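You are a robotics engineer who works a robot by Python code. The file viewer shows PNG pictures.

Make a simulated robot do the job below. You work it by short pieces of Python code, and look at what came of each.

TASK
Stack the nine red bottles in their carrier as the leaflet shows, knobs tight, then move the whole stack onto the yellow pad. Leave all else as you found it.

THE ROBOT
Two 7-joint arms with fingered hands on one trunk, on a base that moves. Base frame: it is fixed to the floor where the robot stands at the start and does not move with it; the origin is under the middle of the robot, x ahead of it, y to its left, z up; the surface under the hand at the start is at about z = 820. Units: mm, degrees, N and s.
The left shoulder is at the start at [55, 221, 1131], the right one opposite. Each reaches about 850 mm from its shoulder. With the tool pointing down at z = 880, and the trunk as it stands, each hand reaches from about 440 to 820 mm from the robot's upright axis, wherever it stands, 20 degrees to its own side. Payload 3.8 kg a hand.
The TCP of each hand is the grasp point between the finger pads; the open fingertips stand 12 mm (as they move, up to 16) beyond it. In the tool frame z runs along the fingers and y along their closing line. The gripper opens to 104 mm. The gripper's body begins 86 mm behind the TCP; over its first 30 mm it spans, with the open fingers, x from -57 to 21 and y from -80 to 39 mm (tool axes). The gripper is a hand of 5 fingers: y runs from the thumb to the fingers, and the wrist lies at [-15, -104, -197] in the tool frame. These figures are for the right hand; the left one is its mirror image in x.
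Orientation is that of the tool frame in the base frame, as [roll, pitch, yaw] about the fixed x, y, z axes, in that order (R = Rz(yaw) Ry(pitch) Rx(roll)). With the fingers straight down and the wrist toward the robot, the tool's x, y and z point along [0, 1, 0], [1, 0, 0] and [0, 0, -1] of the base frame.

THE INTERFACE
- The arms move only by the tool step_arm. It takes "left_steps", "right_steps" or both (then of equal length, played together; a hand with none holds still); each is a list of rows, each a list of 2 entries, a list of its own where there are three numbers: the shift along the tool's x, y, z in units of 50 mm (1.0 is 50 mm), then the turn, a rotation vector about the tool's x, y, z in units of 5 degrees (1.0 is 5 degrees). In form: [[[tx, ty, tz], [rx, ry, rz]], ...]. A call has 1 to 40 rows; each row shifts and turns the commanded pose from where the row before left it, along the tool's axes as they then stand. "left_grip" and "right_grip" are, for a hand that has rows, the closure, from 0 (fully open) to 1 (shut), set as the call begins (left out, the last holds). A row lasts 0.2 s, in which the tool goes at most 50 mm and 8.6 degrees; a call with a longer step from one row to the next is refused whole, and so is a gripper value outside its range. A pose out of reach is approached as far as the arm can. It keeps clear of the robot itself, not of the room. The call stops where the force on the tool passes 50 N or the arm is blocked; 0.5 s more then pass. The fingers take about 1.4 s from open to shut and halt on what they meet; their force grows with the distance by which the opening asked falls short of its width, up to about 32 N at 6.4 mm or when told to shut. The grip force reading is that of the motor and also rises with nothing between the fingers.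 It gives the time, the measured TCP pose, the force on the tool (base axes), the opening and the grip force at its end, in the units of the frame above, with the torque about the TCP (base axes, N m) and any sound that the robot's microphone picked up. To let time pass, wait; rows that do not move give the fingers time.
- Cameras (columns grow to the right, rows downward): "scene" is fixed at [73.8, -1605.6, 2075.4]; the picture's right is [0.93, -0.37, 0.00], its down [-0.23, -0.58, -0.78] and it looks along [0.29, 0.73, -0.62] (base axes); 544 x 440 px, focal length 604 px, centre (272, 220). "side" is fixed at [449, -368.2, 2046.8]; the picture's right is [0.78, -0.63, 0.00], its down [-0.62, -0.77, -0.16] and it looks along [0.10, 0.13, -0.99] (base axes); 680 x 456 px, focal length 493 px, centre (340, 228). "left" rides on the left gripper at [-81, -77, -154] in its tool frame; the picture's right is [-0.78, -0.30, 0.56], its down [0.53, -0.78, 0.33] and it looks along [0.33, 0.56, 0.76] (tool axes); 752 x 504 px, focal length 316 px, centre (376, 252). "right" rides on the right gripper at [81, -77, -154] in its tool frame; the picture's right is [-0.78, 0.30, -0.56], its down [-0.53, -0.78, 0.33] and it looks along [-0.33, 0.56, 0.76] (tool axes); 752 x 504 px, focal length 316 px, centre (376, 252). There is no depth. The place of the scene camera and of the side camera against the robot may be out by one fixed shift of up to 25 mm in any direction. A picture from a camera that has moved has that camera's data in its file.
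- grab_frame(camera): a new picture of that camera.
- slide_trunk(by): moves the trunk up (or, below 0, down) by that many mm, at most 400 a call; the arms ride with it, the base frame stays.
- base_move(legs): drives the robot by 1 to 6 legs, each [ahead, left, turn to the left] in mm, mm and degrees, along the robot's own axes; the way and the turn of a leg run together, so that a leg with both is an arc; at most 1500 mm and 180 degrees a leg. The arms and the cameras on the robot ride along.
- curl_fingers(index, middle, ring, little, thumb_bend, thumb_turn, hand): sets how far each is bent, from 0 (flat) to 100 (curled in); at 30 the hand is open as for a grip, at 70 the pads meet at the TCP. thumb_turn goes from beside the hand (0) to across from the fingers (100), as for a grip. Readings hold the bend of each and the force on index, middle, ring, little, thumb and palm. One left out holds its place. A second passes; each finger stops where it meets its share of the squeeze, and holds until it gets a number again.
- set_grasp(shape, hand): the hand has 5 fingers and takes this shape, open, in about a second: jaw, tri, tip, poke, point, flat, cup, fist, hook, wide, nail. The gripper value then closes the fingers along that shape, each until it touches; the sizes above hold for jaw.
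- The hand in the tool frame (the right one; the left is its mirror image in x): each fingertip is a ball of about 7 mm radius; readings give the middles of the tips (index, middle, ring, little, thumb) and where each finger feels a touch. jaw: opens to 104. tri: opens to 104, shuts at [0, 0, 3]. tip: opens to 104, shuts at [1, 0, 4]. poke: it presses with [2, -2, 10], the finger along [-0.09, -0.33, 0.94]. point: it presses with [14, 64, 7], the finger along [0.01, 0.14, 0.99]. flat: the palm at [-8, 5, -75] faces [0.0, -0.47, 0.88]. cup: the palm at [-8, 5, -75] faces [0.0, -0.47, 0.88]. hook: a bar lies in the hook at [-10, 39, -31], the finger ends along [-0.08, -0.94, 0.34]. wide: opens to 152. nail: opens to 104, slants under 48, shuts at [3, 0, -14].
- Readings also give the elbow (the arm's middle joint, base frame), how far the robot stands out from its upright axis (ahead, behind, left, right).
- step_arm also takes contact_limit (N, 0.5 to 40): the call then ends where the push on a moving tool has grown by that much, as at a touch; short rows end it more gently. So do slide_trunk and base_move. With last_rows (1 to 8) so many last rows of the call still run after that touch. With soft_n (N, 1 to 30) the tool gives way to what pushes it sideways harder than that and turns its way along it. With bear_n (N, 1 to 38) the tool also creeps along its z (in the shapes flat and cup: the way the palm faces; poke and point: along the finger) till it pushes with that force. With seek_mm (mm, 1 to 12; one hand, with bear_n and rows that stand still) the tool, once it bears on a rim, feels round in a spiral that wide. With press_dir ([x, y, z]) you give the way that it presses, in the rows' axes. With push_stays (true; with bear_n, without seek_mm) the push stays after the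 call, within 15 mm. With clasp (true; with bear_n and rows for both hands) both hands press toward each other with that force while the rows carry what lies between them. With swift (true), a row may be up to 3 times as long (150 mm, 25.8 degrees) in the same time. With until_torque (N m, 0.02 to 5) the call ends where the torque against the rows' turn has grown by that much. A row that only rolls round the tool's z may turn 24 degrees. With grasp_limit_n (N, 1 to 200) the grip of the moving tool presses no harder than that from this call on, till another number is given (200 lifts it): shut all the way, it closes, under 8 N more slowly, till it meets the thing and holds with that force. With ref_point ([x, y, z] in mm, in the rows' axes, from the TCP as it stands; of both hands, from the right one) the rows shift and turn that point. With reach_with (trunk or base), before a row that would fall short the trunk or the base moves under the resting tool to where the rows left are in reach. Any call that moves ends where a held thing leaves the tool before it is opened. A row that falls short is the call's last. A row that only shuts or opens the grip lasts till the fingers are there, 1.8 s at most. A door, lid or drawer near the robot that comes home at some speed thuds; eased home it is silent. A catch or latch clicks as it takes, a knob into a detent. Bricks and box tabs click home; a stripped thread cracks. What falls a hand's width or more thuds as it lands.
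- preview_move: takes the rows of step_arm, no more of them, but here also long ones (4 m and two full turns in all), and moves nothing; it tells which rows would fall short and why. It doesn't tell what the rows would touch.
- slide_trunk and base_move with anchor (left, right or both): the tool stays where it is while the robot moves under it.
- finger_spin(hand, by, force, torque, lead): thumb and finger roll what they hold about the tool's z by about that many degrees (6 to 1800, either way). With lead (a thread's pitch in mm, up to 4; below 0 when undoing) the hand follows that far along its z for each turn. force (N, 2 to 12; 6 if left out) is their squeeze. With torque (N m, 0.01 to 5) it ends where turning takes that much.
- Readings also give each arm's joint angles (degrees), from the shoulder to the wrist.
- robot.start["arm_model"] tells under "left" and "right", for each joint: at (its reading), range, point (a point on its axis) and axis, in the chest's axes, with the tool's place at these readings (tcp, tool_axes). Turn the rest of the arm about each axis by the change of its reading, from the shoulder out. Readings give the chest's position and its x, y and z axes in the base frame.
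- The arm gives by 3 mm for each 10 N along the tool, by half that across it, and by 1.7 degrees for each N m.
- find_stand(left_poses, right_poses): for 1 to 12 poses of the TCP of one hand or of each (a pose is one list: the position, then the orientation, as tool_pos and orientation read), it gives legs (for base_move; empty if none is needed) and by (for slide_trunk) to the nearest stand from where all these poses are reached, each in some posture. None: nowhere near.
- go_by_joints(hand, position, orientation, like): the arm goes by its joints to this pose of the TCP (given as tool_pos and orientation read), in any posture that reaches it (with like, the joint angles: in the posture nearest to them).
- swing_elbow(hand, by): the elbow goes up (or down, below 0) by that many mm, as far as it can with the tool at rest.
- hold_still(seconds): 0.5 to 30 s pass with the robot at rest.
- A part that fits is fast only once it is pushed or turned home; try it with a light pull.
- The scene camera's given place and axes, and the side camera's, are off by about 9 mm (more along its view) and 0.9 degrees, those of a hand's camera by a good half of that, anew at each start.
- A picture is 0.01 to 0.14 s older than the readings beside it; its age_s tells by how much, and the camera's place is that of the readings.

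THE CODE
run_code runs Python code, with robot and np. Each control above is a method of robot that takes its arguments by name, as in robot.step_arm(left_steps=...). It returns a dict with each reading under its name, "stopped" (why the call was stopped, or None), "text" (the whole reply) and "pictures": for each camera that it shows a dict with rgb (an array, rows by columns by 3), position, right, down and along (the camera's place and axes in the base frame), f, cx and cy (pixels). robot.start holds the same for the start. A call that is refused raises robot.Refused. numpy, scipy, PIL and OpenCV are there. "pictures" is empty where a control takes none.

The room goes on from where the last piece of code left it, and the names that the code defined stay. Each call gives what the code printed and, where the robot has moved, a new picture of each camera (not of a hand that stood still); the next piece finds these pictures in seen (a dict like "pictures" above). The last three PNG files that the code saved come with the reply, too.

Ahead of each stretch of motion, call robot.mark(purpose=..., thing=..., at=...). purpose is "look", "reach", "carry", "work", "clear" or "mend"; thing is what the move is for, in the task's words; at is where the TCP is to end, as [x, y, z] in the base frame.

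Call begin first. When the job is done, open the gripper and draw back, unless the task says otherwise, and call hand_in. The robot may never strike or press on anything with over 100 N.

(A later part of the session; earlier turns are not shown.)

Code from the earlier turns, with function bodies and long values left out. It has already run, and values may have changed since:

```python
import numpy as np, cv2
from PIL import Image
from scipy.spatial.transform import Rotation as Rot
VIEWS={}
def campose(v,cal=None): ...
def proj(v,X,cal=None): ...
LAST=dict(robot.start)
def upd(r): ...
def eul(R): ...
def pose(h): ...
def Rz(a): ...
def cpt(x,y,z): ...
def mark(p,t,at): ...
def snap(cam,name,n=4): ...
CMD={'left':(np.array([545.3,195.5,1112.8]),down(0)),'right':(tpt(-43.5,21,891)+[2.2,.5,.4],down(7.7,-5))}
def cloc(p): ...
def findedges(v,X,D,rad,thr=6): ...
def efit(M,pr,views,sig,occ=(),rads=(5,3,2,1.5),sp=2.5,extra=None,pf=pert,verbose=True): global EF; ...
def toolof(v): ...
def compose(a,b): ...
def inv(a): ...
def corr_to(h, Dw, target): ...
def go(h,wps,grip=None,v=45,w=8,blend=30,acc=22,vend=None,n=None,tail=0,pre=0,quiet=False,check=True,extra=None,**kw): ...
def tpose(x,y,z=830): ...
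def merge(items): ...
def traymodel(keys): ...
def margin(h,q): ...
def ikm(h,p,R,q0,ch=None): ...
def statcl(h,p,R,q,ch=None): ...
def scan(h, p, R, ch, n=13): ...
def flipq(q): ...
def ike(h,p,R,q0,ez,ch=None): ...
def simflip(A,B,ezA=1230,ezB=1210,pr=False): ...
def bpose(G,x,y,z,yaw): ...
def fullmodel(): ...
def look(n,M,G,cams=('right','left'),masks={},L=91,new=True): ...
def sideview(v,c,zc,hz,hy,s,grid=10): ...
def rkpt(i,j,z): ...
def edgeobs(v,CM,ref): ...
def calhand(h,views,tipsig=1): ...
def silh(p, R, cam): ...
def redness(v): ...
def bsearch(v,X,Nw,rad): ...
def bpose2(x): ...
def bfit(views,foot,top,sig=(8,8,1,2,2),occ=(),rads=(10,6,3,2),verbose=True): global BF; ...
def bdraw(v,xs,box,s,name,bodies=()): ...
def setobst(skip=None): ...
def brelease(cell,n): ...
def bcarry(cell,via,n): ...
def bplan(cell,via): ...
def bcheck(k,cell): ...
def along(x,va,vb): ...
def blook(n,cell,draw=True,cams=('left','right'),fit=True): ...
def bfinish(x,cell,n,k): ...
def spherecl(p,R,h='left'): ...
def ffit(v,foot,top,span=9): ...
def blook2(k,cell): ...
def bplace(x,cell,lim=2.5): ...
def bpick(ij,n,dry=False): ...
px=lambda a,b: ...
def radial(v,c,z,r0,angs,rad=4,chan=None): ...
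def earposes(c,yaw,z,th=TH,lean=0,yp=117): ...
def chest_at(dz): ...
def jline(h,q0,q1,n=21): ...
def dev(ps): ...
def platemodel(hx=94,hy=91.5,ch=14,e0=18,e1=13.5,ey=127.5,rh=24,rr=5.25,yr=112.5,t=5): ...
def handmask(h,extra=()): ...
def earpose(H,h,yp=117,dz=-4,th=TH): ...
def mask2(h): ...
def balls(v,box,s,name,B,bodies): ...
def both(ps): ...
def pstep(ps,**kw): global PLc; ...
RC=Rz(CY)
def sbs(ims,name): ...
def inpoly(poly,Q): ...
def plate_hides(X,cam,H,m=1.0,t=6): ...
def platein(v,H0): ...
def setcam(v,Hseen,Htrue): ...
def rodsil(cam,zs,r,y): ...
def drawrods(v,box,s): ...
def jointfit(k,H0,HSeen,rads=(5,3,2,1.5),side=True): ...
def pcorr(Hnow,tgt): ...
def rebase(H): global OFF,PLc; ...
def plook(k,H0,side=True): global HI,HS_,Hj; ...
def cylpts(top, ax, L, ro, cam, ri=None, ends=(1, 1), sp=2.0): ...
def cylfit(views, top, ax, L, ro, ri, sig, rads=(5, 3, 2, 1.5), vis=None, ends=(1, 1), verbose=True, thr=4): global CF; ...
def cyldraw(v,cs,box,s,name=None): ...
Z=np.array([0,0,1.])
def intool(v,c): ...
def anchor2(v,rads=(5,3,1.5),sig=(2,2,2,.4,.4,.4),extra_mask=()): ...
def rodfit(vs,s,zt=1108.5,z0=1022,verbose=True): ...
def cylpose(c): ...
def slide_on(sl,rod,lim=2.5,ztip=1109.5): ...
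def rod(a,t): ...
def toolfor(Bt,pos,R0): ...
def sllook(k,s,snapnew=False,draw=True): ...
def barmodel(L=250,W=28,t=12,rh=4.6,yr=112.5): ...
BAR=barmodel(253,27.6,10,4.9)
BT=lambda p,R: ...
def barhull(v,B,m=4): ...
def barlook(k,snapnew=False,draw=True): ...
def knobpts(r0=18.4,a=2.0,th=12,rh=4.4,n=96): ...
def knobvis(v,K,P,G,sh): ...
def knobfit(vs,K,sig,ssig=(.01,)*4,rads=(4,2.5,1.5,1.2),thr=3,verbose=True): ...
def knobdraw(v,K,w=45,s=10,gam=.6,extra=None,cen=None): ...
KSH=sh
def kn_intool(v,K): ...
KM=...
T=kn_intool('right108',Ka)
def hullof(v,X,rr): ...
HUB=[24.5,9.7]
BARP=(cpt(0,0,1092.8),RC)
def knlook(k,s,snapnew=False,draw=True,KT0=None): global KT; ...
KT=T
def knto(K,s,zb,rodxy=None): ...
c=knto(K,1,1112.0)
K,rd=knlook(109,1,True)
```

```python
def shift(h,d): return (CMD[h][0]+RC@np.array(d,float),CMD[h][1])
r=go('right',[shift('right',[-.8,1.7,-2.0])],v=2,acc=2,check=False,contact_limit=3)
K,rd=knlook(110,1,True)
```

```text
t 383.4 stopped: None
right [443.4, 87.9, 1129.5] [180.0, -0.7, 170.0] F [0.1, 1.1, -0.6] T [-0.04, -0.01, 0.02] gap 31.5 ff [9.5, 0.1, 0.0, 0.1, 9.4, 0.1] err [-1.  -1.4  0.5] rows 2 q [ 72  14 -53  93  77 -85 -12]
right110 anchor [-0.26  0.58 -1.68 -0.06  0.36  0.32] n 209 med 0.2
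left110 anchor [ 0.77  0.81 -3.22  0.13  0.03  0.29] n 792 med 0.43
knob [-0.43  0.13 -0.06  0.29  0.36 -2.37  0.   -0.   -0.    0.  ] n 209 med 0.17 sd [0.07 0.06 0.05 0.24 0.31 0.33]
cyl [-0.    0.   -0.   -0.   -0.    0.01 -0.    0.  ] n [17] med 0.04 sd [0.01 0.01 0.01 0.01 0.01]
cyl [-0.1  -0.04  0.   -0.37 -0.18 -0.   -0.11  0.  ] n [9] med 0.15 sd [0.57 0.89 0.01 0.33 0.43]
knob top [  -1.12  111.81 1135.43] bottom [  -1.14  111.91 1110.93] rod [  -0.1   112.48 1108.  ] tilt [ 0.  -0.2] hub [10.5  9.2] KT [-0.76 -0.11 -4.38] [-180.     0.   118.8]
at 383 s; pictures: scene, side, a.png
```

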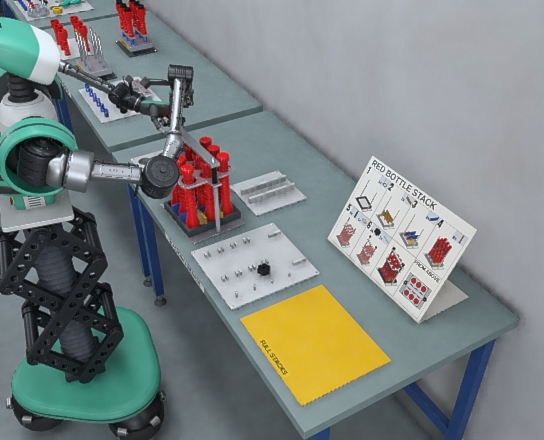

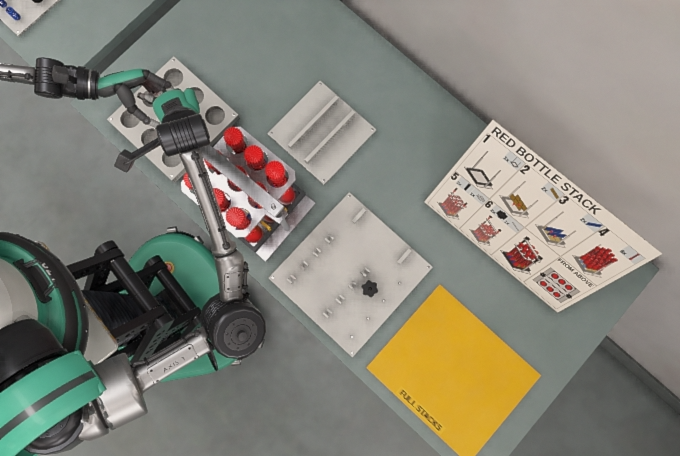

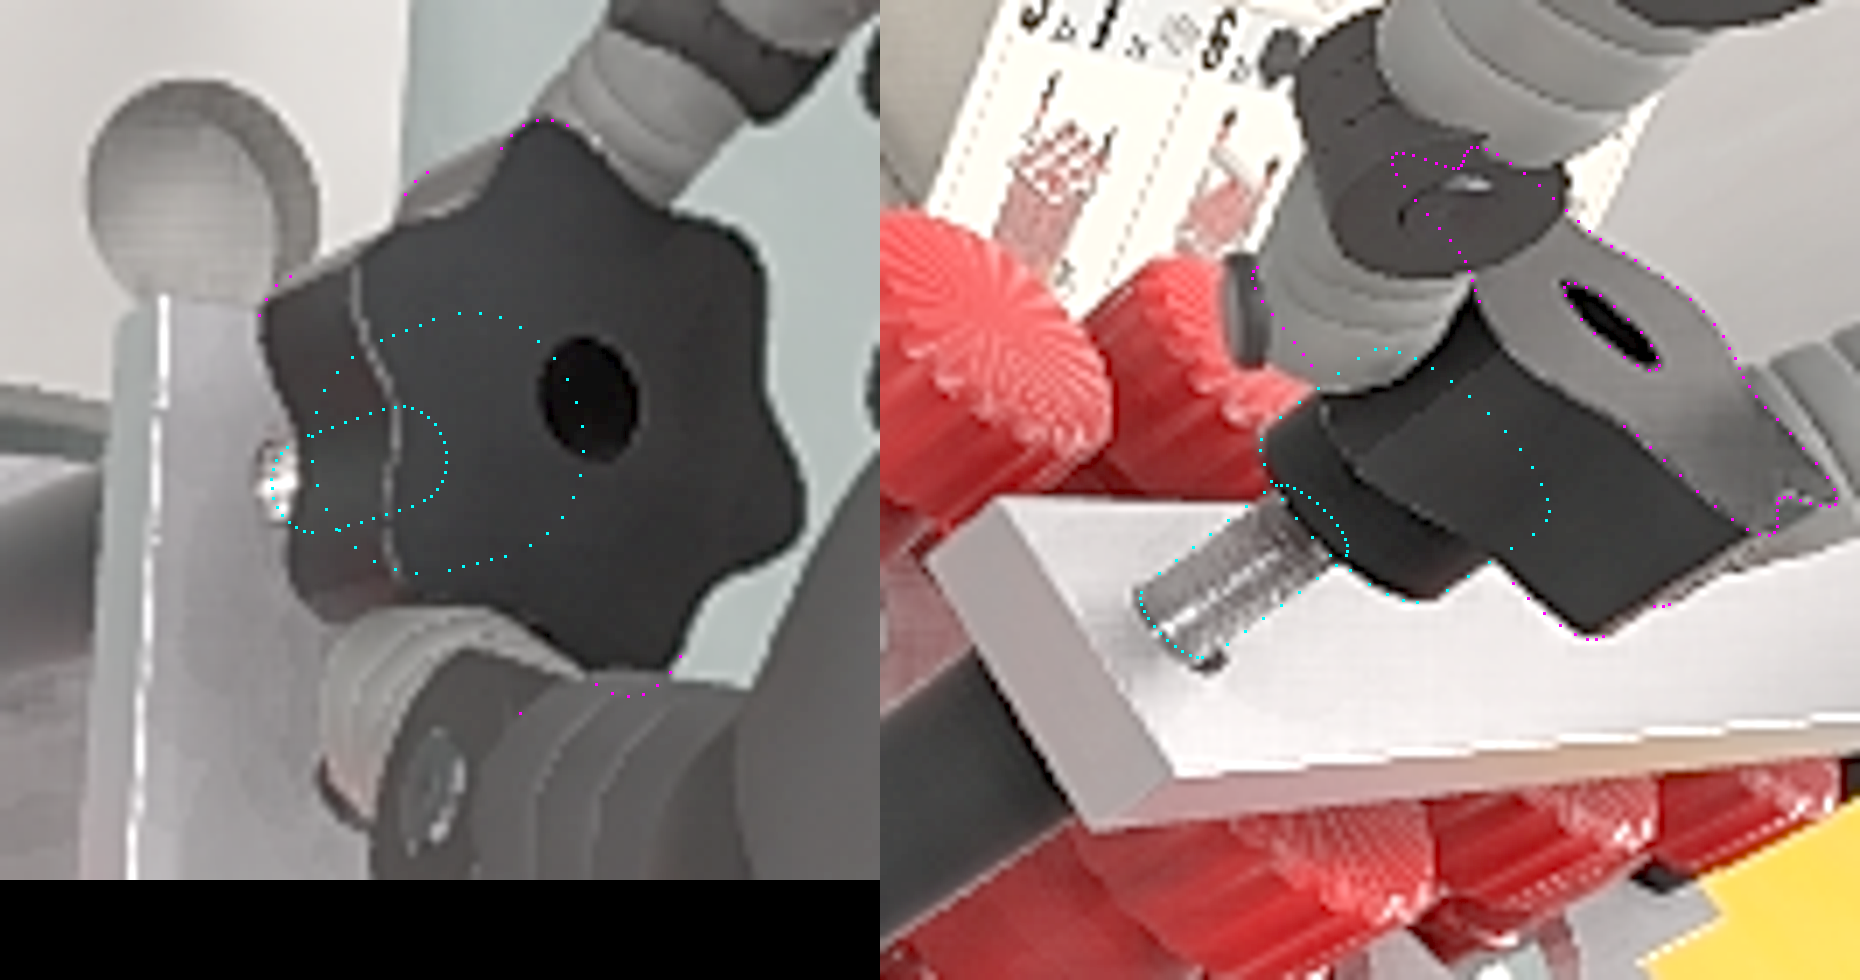

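```python
a=shift('right',[.6,.4,-1.5]); b=(a[0]+[0,0,-9],a[1])
r=go('right',[a,b],v=1.2,acc=1.2,blend=.5,check=False,contact_limit=2.5)
print(r['right_fingertips'])
K,rd=knlook(111,1,True)
```

```text
t 385.8 stopped: None
right [443.4, 89.3, 1118.4] [180.0, -0.7, 170.0] F [-0.4, 0.0, 0.0] T [0.03, 0.02, 0.03] gap 31.5 ff [9.3, 0.0, 0.0, 0.1, 9.6, 0.1] err [-1.5 -0.5 -0.1] rows 10 q [ 71  14 -53  93  76 -84 -12]
[[-0.1, 23.0, 3.7], [-9.1, -1.9, -57.4], [-25.6, -4.4, -65.9], [-37.7, -4.2, -70.3], [-0.1, -23.2, 3.1]]
right111 anchor [-0.22 -0.77 -2.25 -0.03  0.34  0.39] n 201 med 0.19
left111 anchor [ 0.78  0.73 -3.23  0.16  0.06  0.28] n 796 med 0.46
knob [-0.02  0.03 -0.13 -0.07 -0.02 -0.16  0.    0.    0.   -0.  ] n 210 med 0.19 sd [0.07 0.06 0.06 0.26 0.3  0.32]
cyl [-0.    0.    0.    0.   -0.   -0.07  0.18  0.  ] n [16] med 0.07 sd [0.01 0.01 0.01 0.01 0.01]
cyl [0. 0. 0. 0. 0. 0. 0. 0.] n [] med 0.0 sd [1.   1.   0.01 0.4  0.4 ]
knob top [  -0.17  112.99 1124.08] bottom [  -0.19  113.06 1099.58] rod [   0.   112.5 1108. ] tilt [ 0.  -0.1] hub [10.4  9.4] KT [-0.74 -0.08 -4.25] [179.9  -0.  119. ]
at 386 s; pictures: scene, right, side, a.png
```

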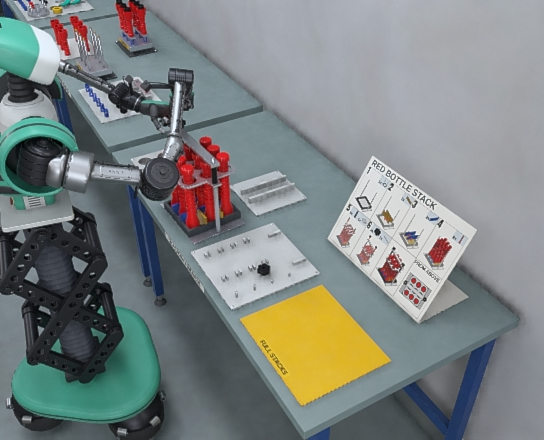

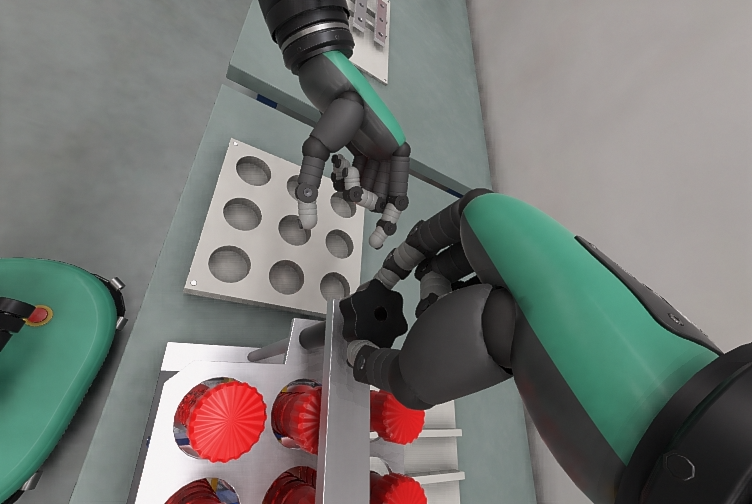

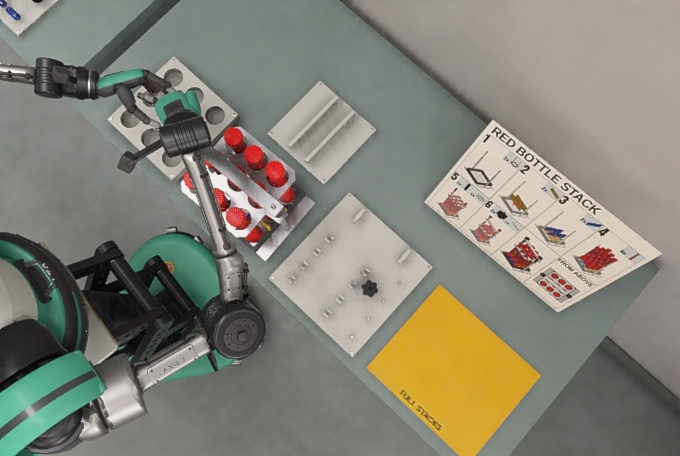

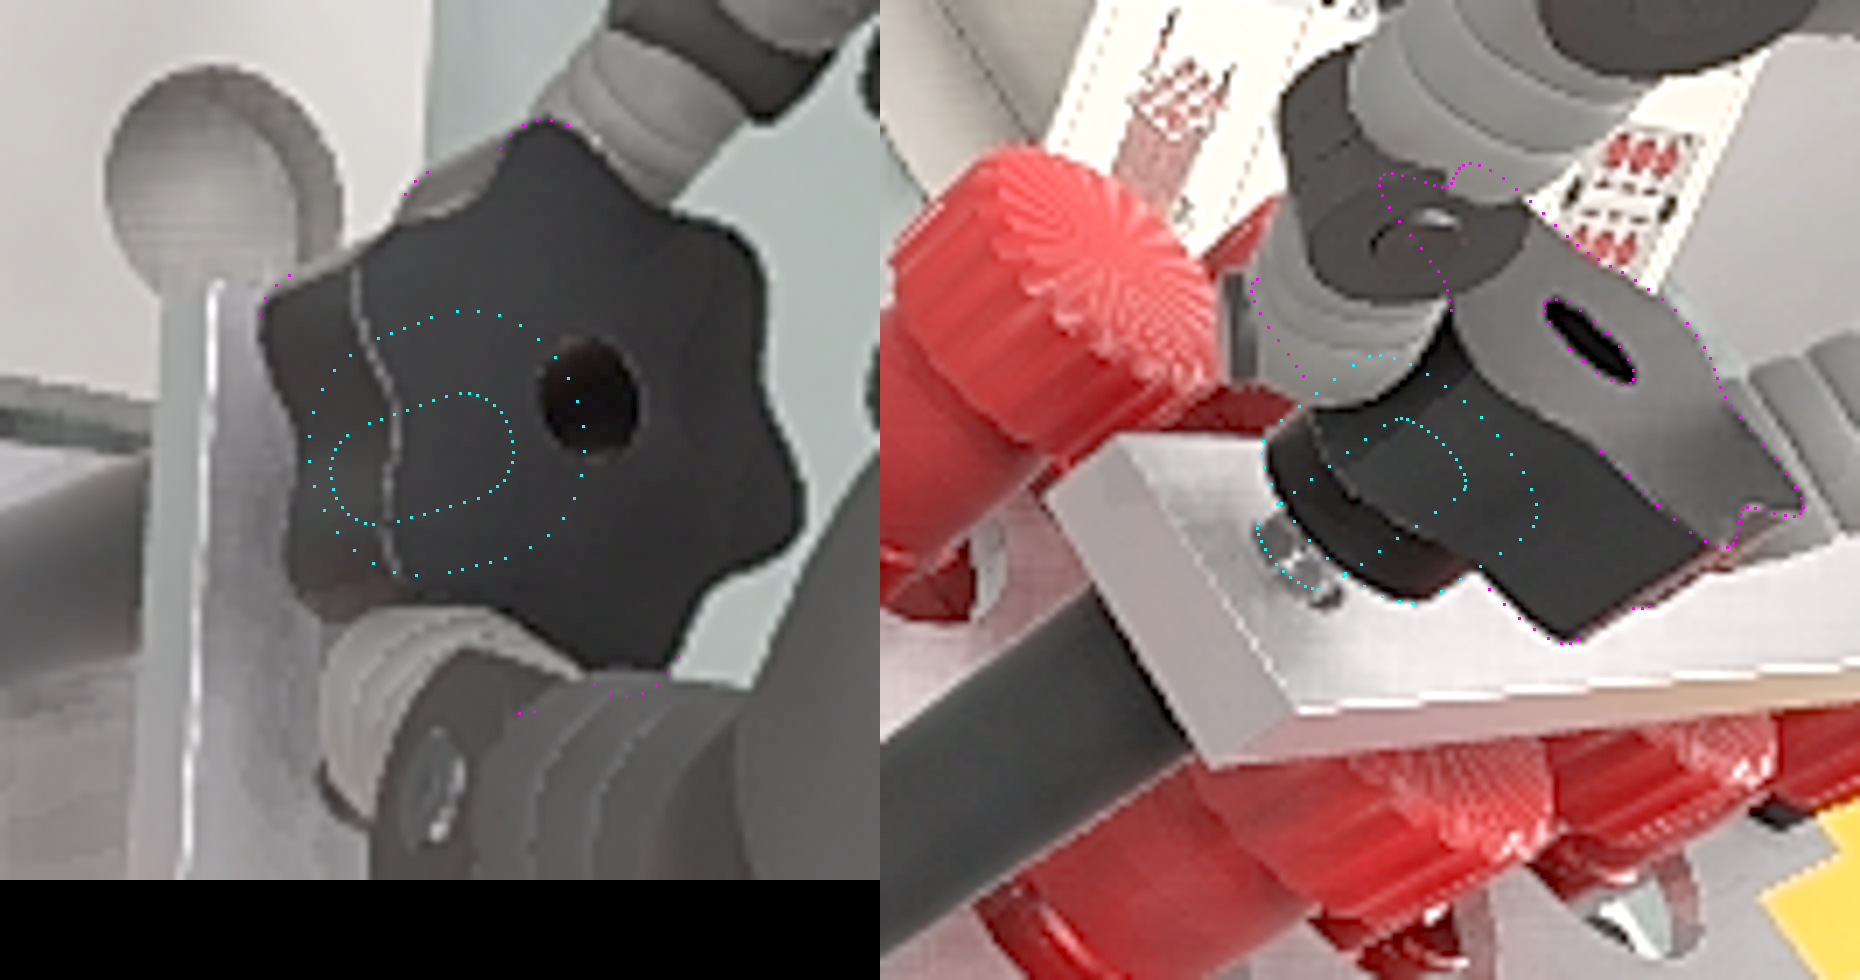

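```python
b=shift('right',[0,-.3,-8])
r=go('right',[b],v=1.0,acc=1.0,check=False,contact_limit=2.5)
print(r['right_fingertips'])
K,rd=knlook(112,1,True)
```

```text
t 387.3 stopped: stopped in row 5 (right hand): the force on the tool changed by as much as was asked; the commanded pose now lies on the row's line, as far along as the tool got
right [443.3, 88.8, 1117.4] [180.0, -0.7, 170.0] F [1.7, -1.0, 0.5] T [0.0, 0.04, -0.01] gap 31.0 ff [9.0, 0.1, 0.0, 0.1, 9.5, 0.1] err [-1.7 -0.7  6.9] rows 9 q [ 71  14 -53  93  76 -84 -12]
[[-0.1, 23.0, 3.7], [-9.1, -1.9, -57.4], [-25.6, -4.4, -65.9], [-37.7, -4.2, -70.3], [-0.1, -23.2, 3.1]]
right112 anchor [-0.2   0.38 -1.8  -0.04  0.44  0.34] n 205 med 0.18
left112 anchor [ 0.79  0.85 -3.07  0.18  0.07  0.35] n 790 med 0.45
knob [-0.16 -0.06 -0.4   0.06 -1.27 -1.13  0.    0.    0.   -0.  ] n 205 med 0.2 sd [0.07 0.07 0.06 0.27 0.32 0.33]
cyl [-0.   -0.   -0.   -0.   -0.   -0.12  0.31  0.  ] n [16] med 0.07 sd [0.01 0.01 0.01 0.01 0.01]
cyl [0. 0. 0. 0. 0. 0. 0. 0.] n [] med 0.0 sd [1.   1.   0.01 0.4  0.4 ]
knob top [  -0.62  112.81 1122.81] bottom [  -0.1   112.77 1098.31] rod [   0.   112.5 1108. ] tilt [-1.2  0.1] hub [10.4  9.5] KT [-0.59 -0.17 -3.85] [179.    0.9 120.1]
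at 387 s; pictures: scene, side, a.png
```

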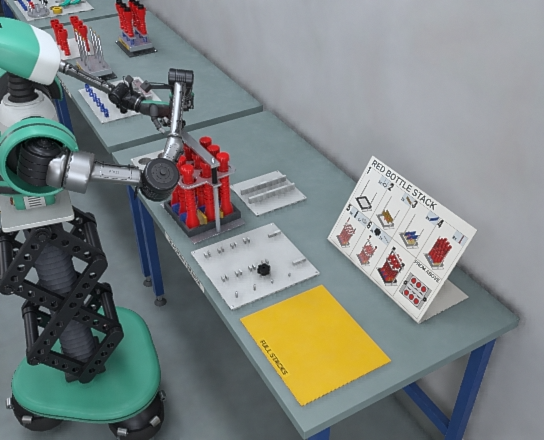

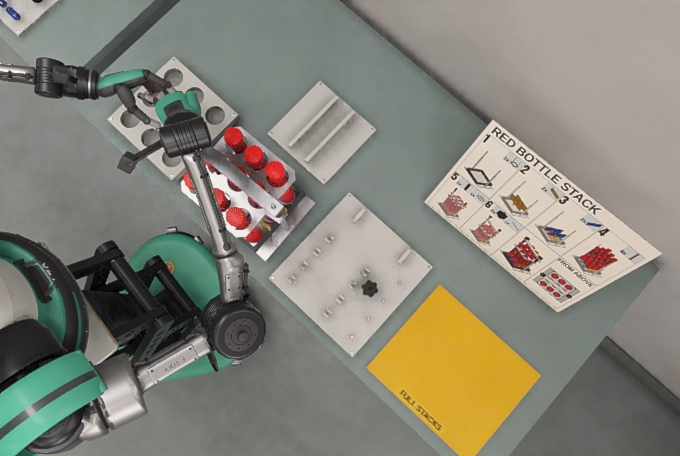

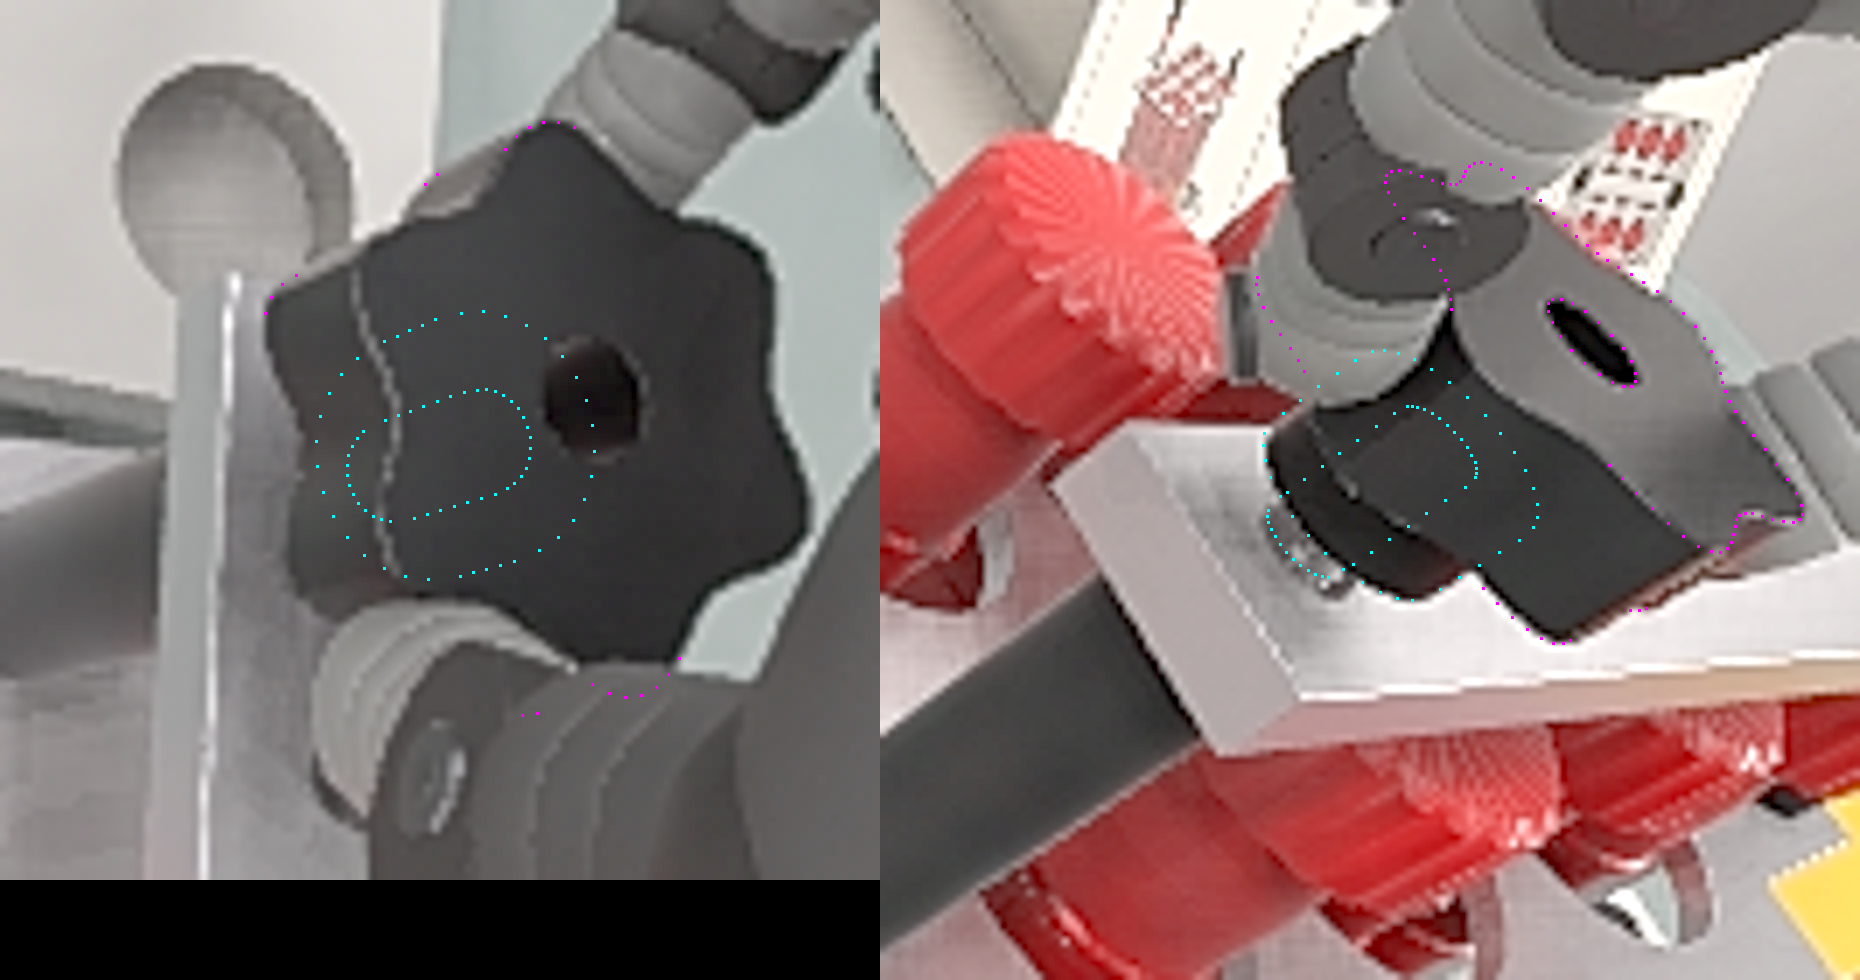

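```python
mark('work','star knob',pose('right')[0])
rows=[[[0,0,0],[0,0,0]]]*3+[[[0,0,0],[0,0,a]] for a in(1.5,2.5,2.5,2.5,2,1)]+[[[0,0,0],[0,0,0]]]*2
r=upd(robot.step_arm(right_steps=rows,bear_n=3,until_torque=0.3,ref_point=[-.6,-.1,0]))
print('\n'.join(l for l in r['text'].split('\n') if not l.startswith('left')))
CMD['right']=pose('right')
K,rd=knlook(113,1,True)
```

```text
clock: 389.7
right_tool_pos: [443.4, 90.2, 1116.9]
right_orientation: [-179.6, -0.7, 110.2]
right_ft_force: [-0.1, 0.5, 2.6]
right_mean force: [0.84, -0.38, 2.76]
right_torque: [-0.04, -0.03, 0.05]
right_finger_gap: 30.9
right_finger_force: 9.7
right_shape: tip
right_bend: [57.0, 100.0, 100.0, 100.0, 60.0, 100.0]
right_finger forces: [10.2, 0.0, 0.2, 0.0, 9.4, 0.1]
right_fingertips: [[0.0, 23.9, 3.2], [-9.1, -1.9, -57.4], [-25.6, -4.4, -65.9], [-37.7, -4.2, -70.3], [0.6, -21.9, 2.9]]
right_touch: [[-0.3, 19.1, 3.7], -, -, -, [0.3, -17.2, 2.5]]
right_joint angles: [72.1, 10.9, -60.9, 105.6, 42.1, -99.0, 54.8]
right_elbow: [300.5, -253.7, 1163.6]
right joints allow a turn about the tool's z of: [110.0, -150.0]
trunk travel left (down, up): [-326.0, 130.0]
robot x, y, heading: [3.6, 3.4, -0.3]
stands out: [492.0, 316.0, 580.0, 316.0]
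chest position: [-16.2, -0.3, 1254.4]
chest axes: [[0.9989, 0.0, -0.0461], [0.0, 1.0, 0.0001], [0.0461, -0.0001, 0.9989]]
right113 anchor [ 0.69  1.57  0.51 -0.25 -0.42  0.28] n 277 med 0.14
left113 anchor [ 0.77  0.72 -3.28  0.19  0.06  0.32] n 775 med 0.46
knob [-0.57  0.68  2.04  0.11 -0.75  0.95 -0.   -0.    0.   -0.  ] n 257 med 0.27 sd [0.09 0.08 0.07 0.24 0.27 0.4 ]
cyl [-0.   -0.   -0.   -0.   -0.    0.06  0.33  0.  ] n [17] med 0.17 sd [0.01 0.01 0.01 0.01 0.01]
cyl [0. 0. 0. 0. 0. 0. 0. 0.] n [] med 0.0 sd [1.   1.   0.01 0.4  0.4 ]
knob top [   0.26  111.84 1122.25] bottom [   0.48  111.68 1097.76] rod [   0.   112.5 1108. ] tilt [-0.5  0.4] hub [10.6  9.5] KT [ 0.28 -0.49 -5.87] [179.2   1.6 119.1]
at 390 s; pictures: scene, right, side, a.png
```

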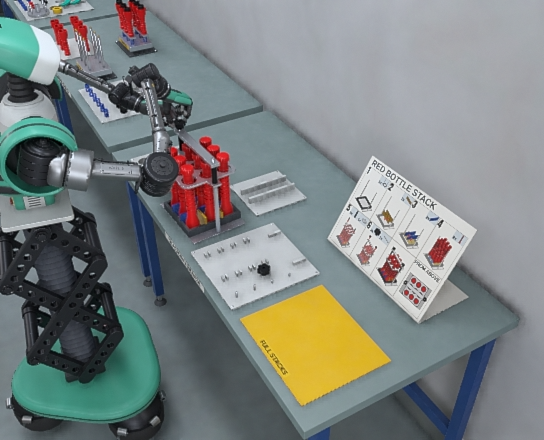

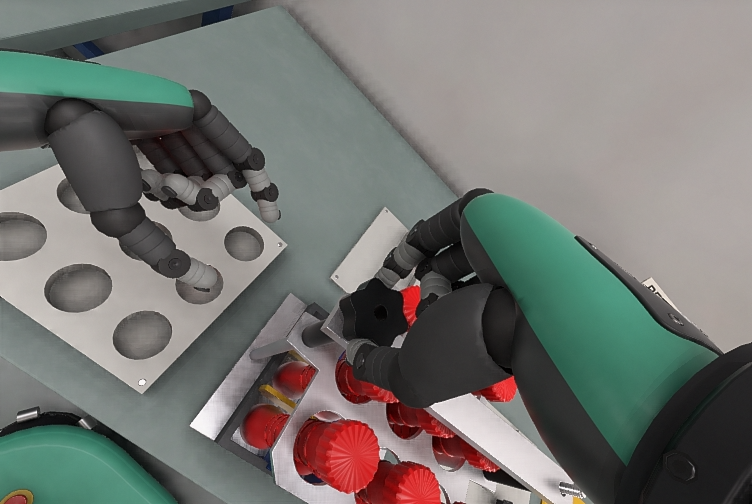

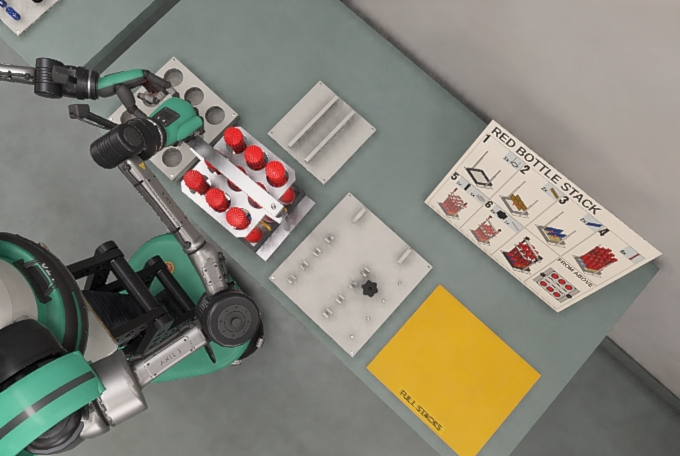

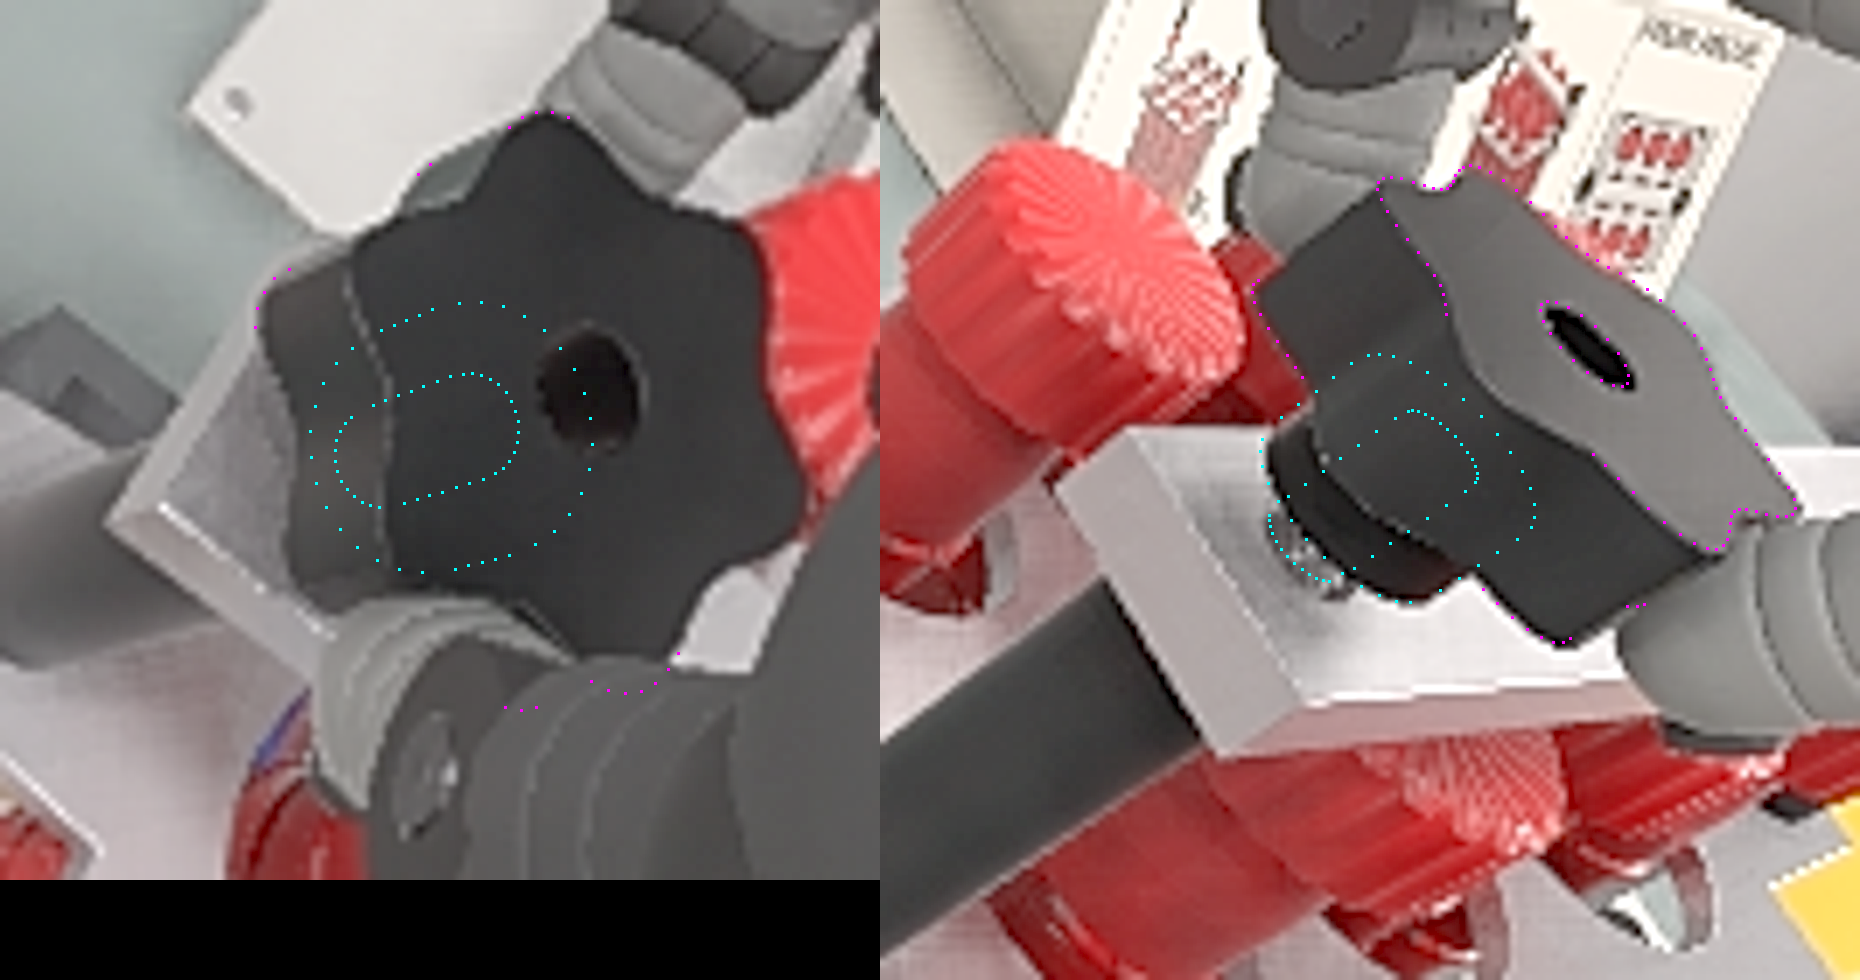

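```python
def show(r,h='right'):
    o='left' if h=='right' else 'right'
    print('\n'.join(l for l in r['text'].split('\n') if not l.startswith((o,'trunk travel','robot x','stands out','chest'))))
r=upd(robot.finger_spin(hand='right',by=720,lead=1.25,torque=0.2,force=7)); show(r)
CMD['right']=pose('right')
for c in('left','right'): snap(c,c+'114',4)
K113=K
sbs([knobdraw('right114',K,55,8),knobdraw('left114',K,70,7,cen=K[0]-[0,0,22])],'a.png')
```

```text
clock: 425.7
right_tool_pos: [442.0, 91.5, 1113.5]
right_orientation: [-179.6, -0.7, 110.2]
right_ft_force: [0.5, -0.1, -0.1]
right_torque: [-0.04, -0.01, 0.0]
right_finger_gap: 34.5
right_finger_force: 0.1
right_shape: tip
right_bend: [54.0, 95.0, 98.0, 99.0, 61.0, 100.0]
right_finger forces: [0.0, 0.0, 0.0, 0.0, 0.0, 0.0]
right_fingertips: [[8.8, 27.3, 3.8], [-8.8, -3.0, -50.8], [-25.4, -5.4, -59.2], [-36.3, -5.7, -65.2], [-8.7, -25.7, 4.4]]
right_joint angles: [71.8, 11.0, -61.1, 105.7, 41.9, -98.9, 54.9]
right_elbow: [302.9, -250.4, 1163.3]
fingers rolled: 718.0
strokes: 18
at 426 s; pictures: scene, right, side, a.png
```

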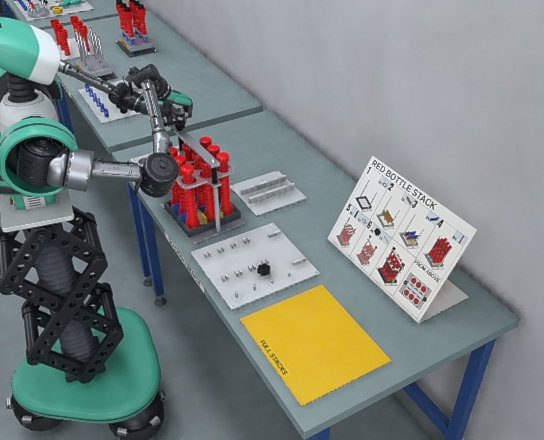

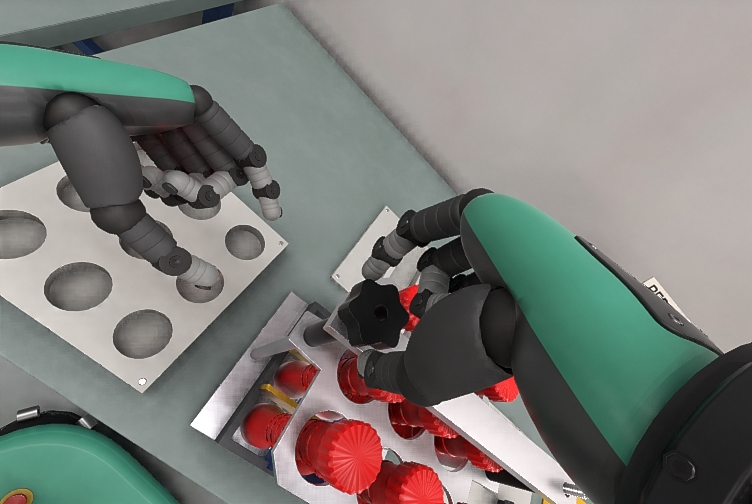

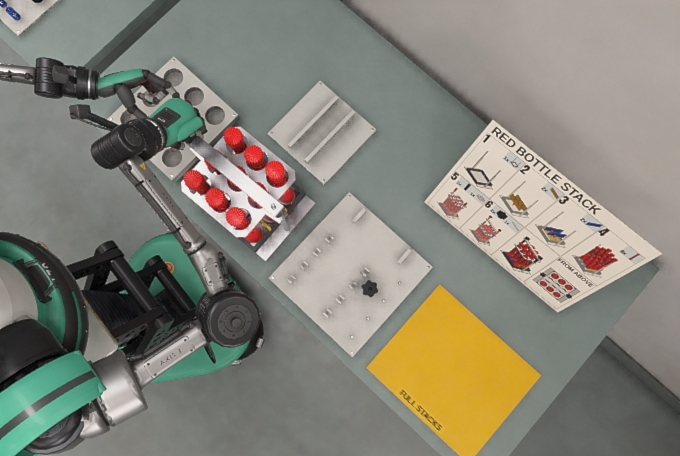

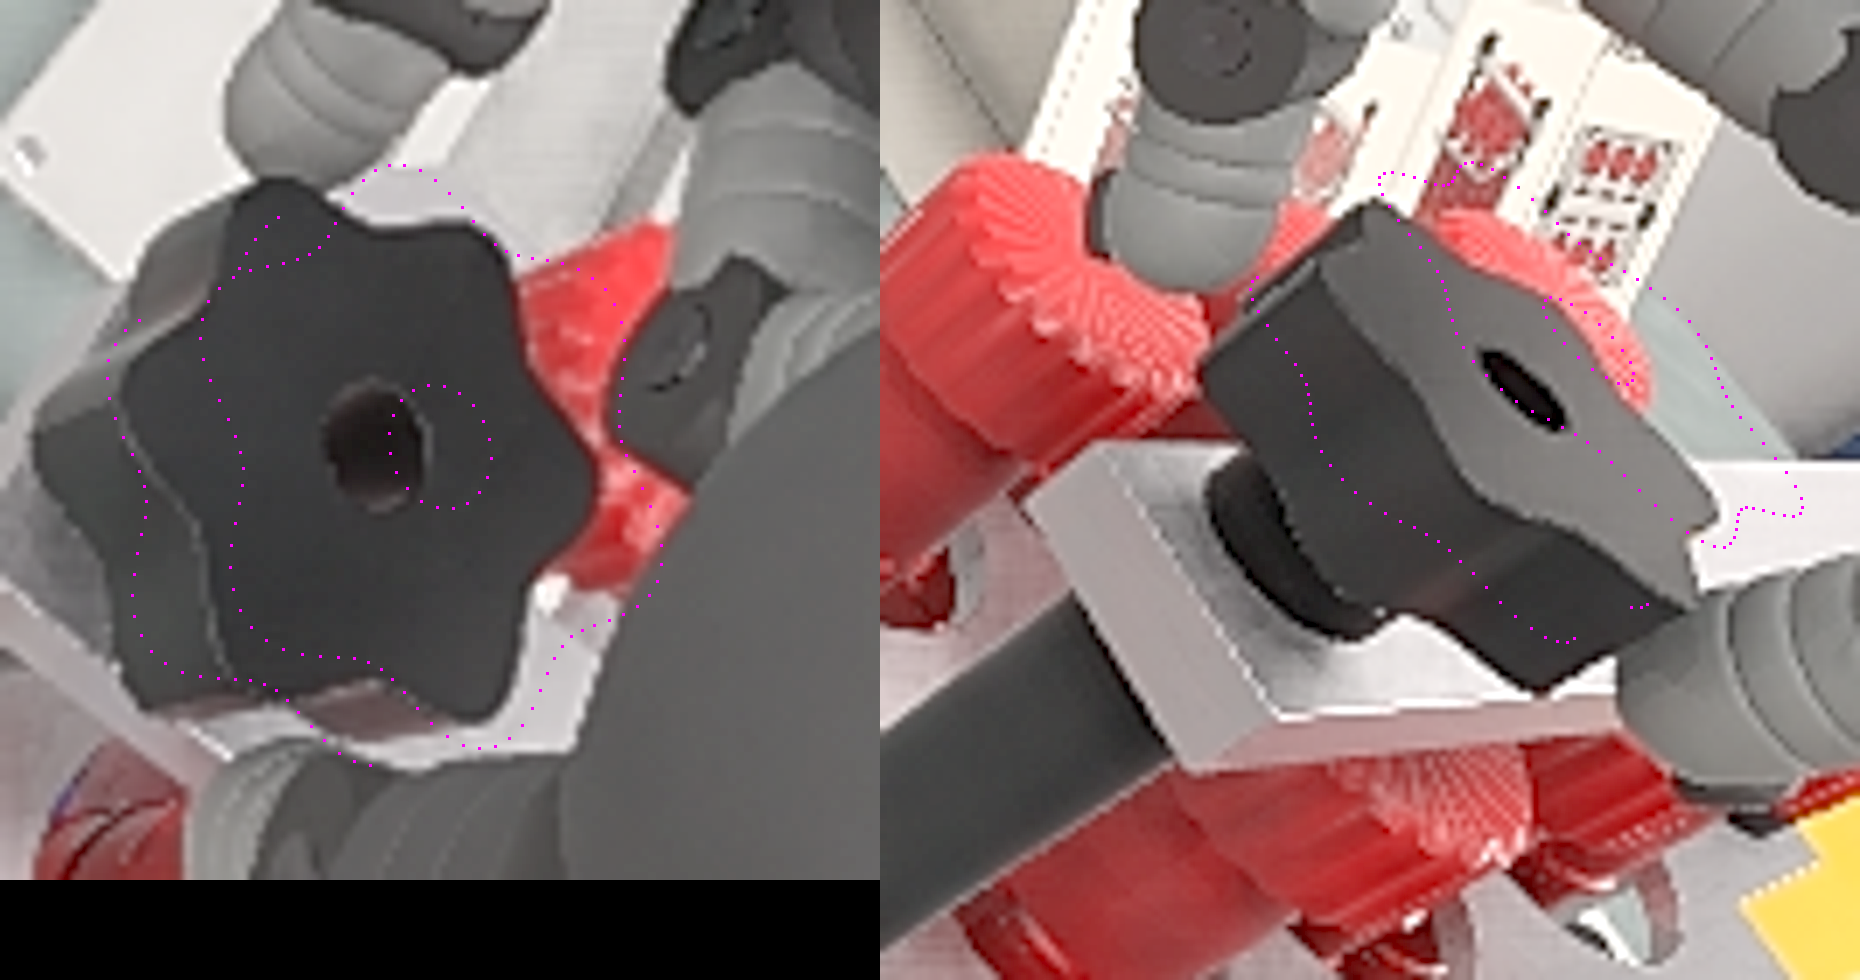

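```python
def knfree(k,s,z0,snapnew=False,draw=True):
    # knob on its rod, whatever the hand does
    vl,vr=f'left{k}',f'right{k}'
    if snapnew:
        for c in('left','right'): snap(c,f'{c}{k}',4)
    top=cpt(0,s*112.5,z0); VIEWS[vr].pop('corr',None); VIEWS[vl].pop('corr',None)
    anchor2(vr,extra_mask=[hullof(vr,[top,top-[0,0,14]],[23,23]),barhull(vr,BARP)]+KM)
    anchor2(vl,extra_mask=[barhull(vl,BARP)])
    p,R=toolof(vr); tp=np.array(LAST['right_fingertips'])[[0,4]]
    fm=[hullof(vl,p+np.array([t,t+[0,np.sign(t[1])*7,-15]])@R.T,[8,11]) for t in tp if (p+R@t-top)@(campose(vl)[0]-top)>0]
    VIEWS[vr]['mask']=KM; VIEWS[vl]['mask']=mask2('left')[:1]+fm
    best=None
    for a in range(0,60,6):
        K=(top,Rz(a)); P,D,G=knobpts(*KSH); i=np.where(knobvis(vr,K,P,G,KSH)&(G==0))[0]
        e,n,g=findedges(vr,K[0]+P[i]@K[1].T,D[i]@K[1].T,5,8); d=np.abs(((proj(vr,K[0]+P[i]@K[1].T)-e)*n).sum(1)); sc=np.where(g,d,5).mean()
        if best is None or sc<best[0]: best=(sc,a)
    K,_=knobfit([vl,vr],(top,Rz(best[1])),(1.5,1.5,3,1,1,6),rads=(6,4,2.5,1.5,1.2))
    VIEWS[vl]['mask']+= [hullof(vl,[K[0],K[0]-[0,0,12]],[21,21])]; VIEWS[vr]['mask']=KM+[hullof(vr,[K[0],K[0]-[0,0,12]],[21,21])]
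    B=efit(BAR,BARP,[vl,vr],(1,1,1,.3,.3,.3),rads=(3,2,1.2),verbose=False)
    T=compose(inv(toolof(vr)),K)
    print('knob top',cloc(K[0]).round(2),'yaw',np.round(eul(K[1]),1),'bar top',cloc(B[0]+B[1]@[0,s*112.5,0]).round(2),'gap',round(K[0][2]-HUB[0]-(B[0]+B[1]@[0,s*112.5,0])[2],2),'in tool',T[0].round(1),np.round(eul(T[1]),1))
    VIEWS[vr]['mask']=KM; VIEWS[vl]['mask']=[]
    if draw:
        X=lambda v:cylpts(K[0]-[0,0,14],Z,10.5,9.3,campose(v)[0],None)[0]
        sbs([knobdraw(vr,K,55,8,cen=K[0]-[0,0,10]),knobdraw(vl,K,70 if s>0 else 45,7 if s>0 else 11,extra=X(vl),cen=K[0]-[0,0,18])],'a.png')
    return K
K=knfree(114,1,1119)
```

```text
right114 anchor [-1.16  2.57  0.57 -0.37 -0.31  0.23] n 278 med 0.12
left114 anchor [ 0.87  0.68 -3.28  0.22  0.09  0.32] n 771 med 0.44
knob [ 0.75 -1.23 -0.66 -0.33 -0.61 -3.21 -0.   -0.    0.   -0.  ] n 281 med 0.28 sd [0.08 0.07 0.07 0.23 0.25 0.35]
knob top [   0.51  111.16 1118.34] yaw [-0.4 -0.5  8.8] bar top [  -0.91  111.32 1092.24] gap 1.6 in tool [-0.3  0.1 -4.8] [178.7   1.3 101.1]
at 426 s; pictures: a.png
```

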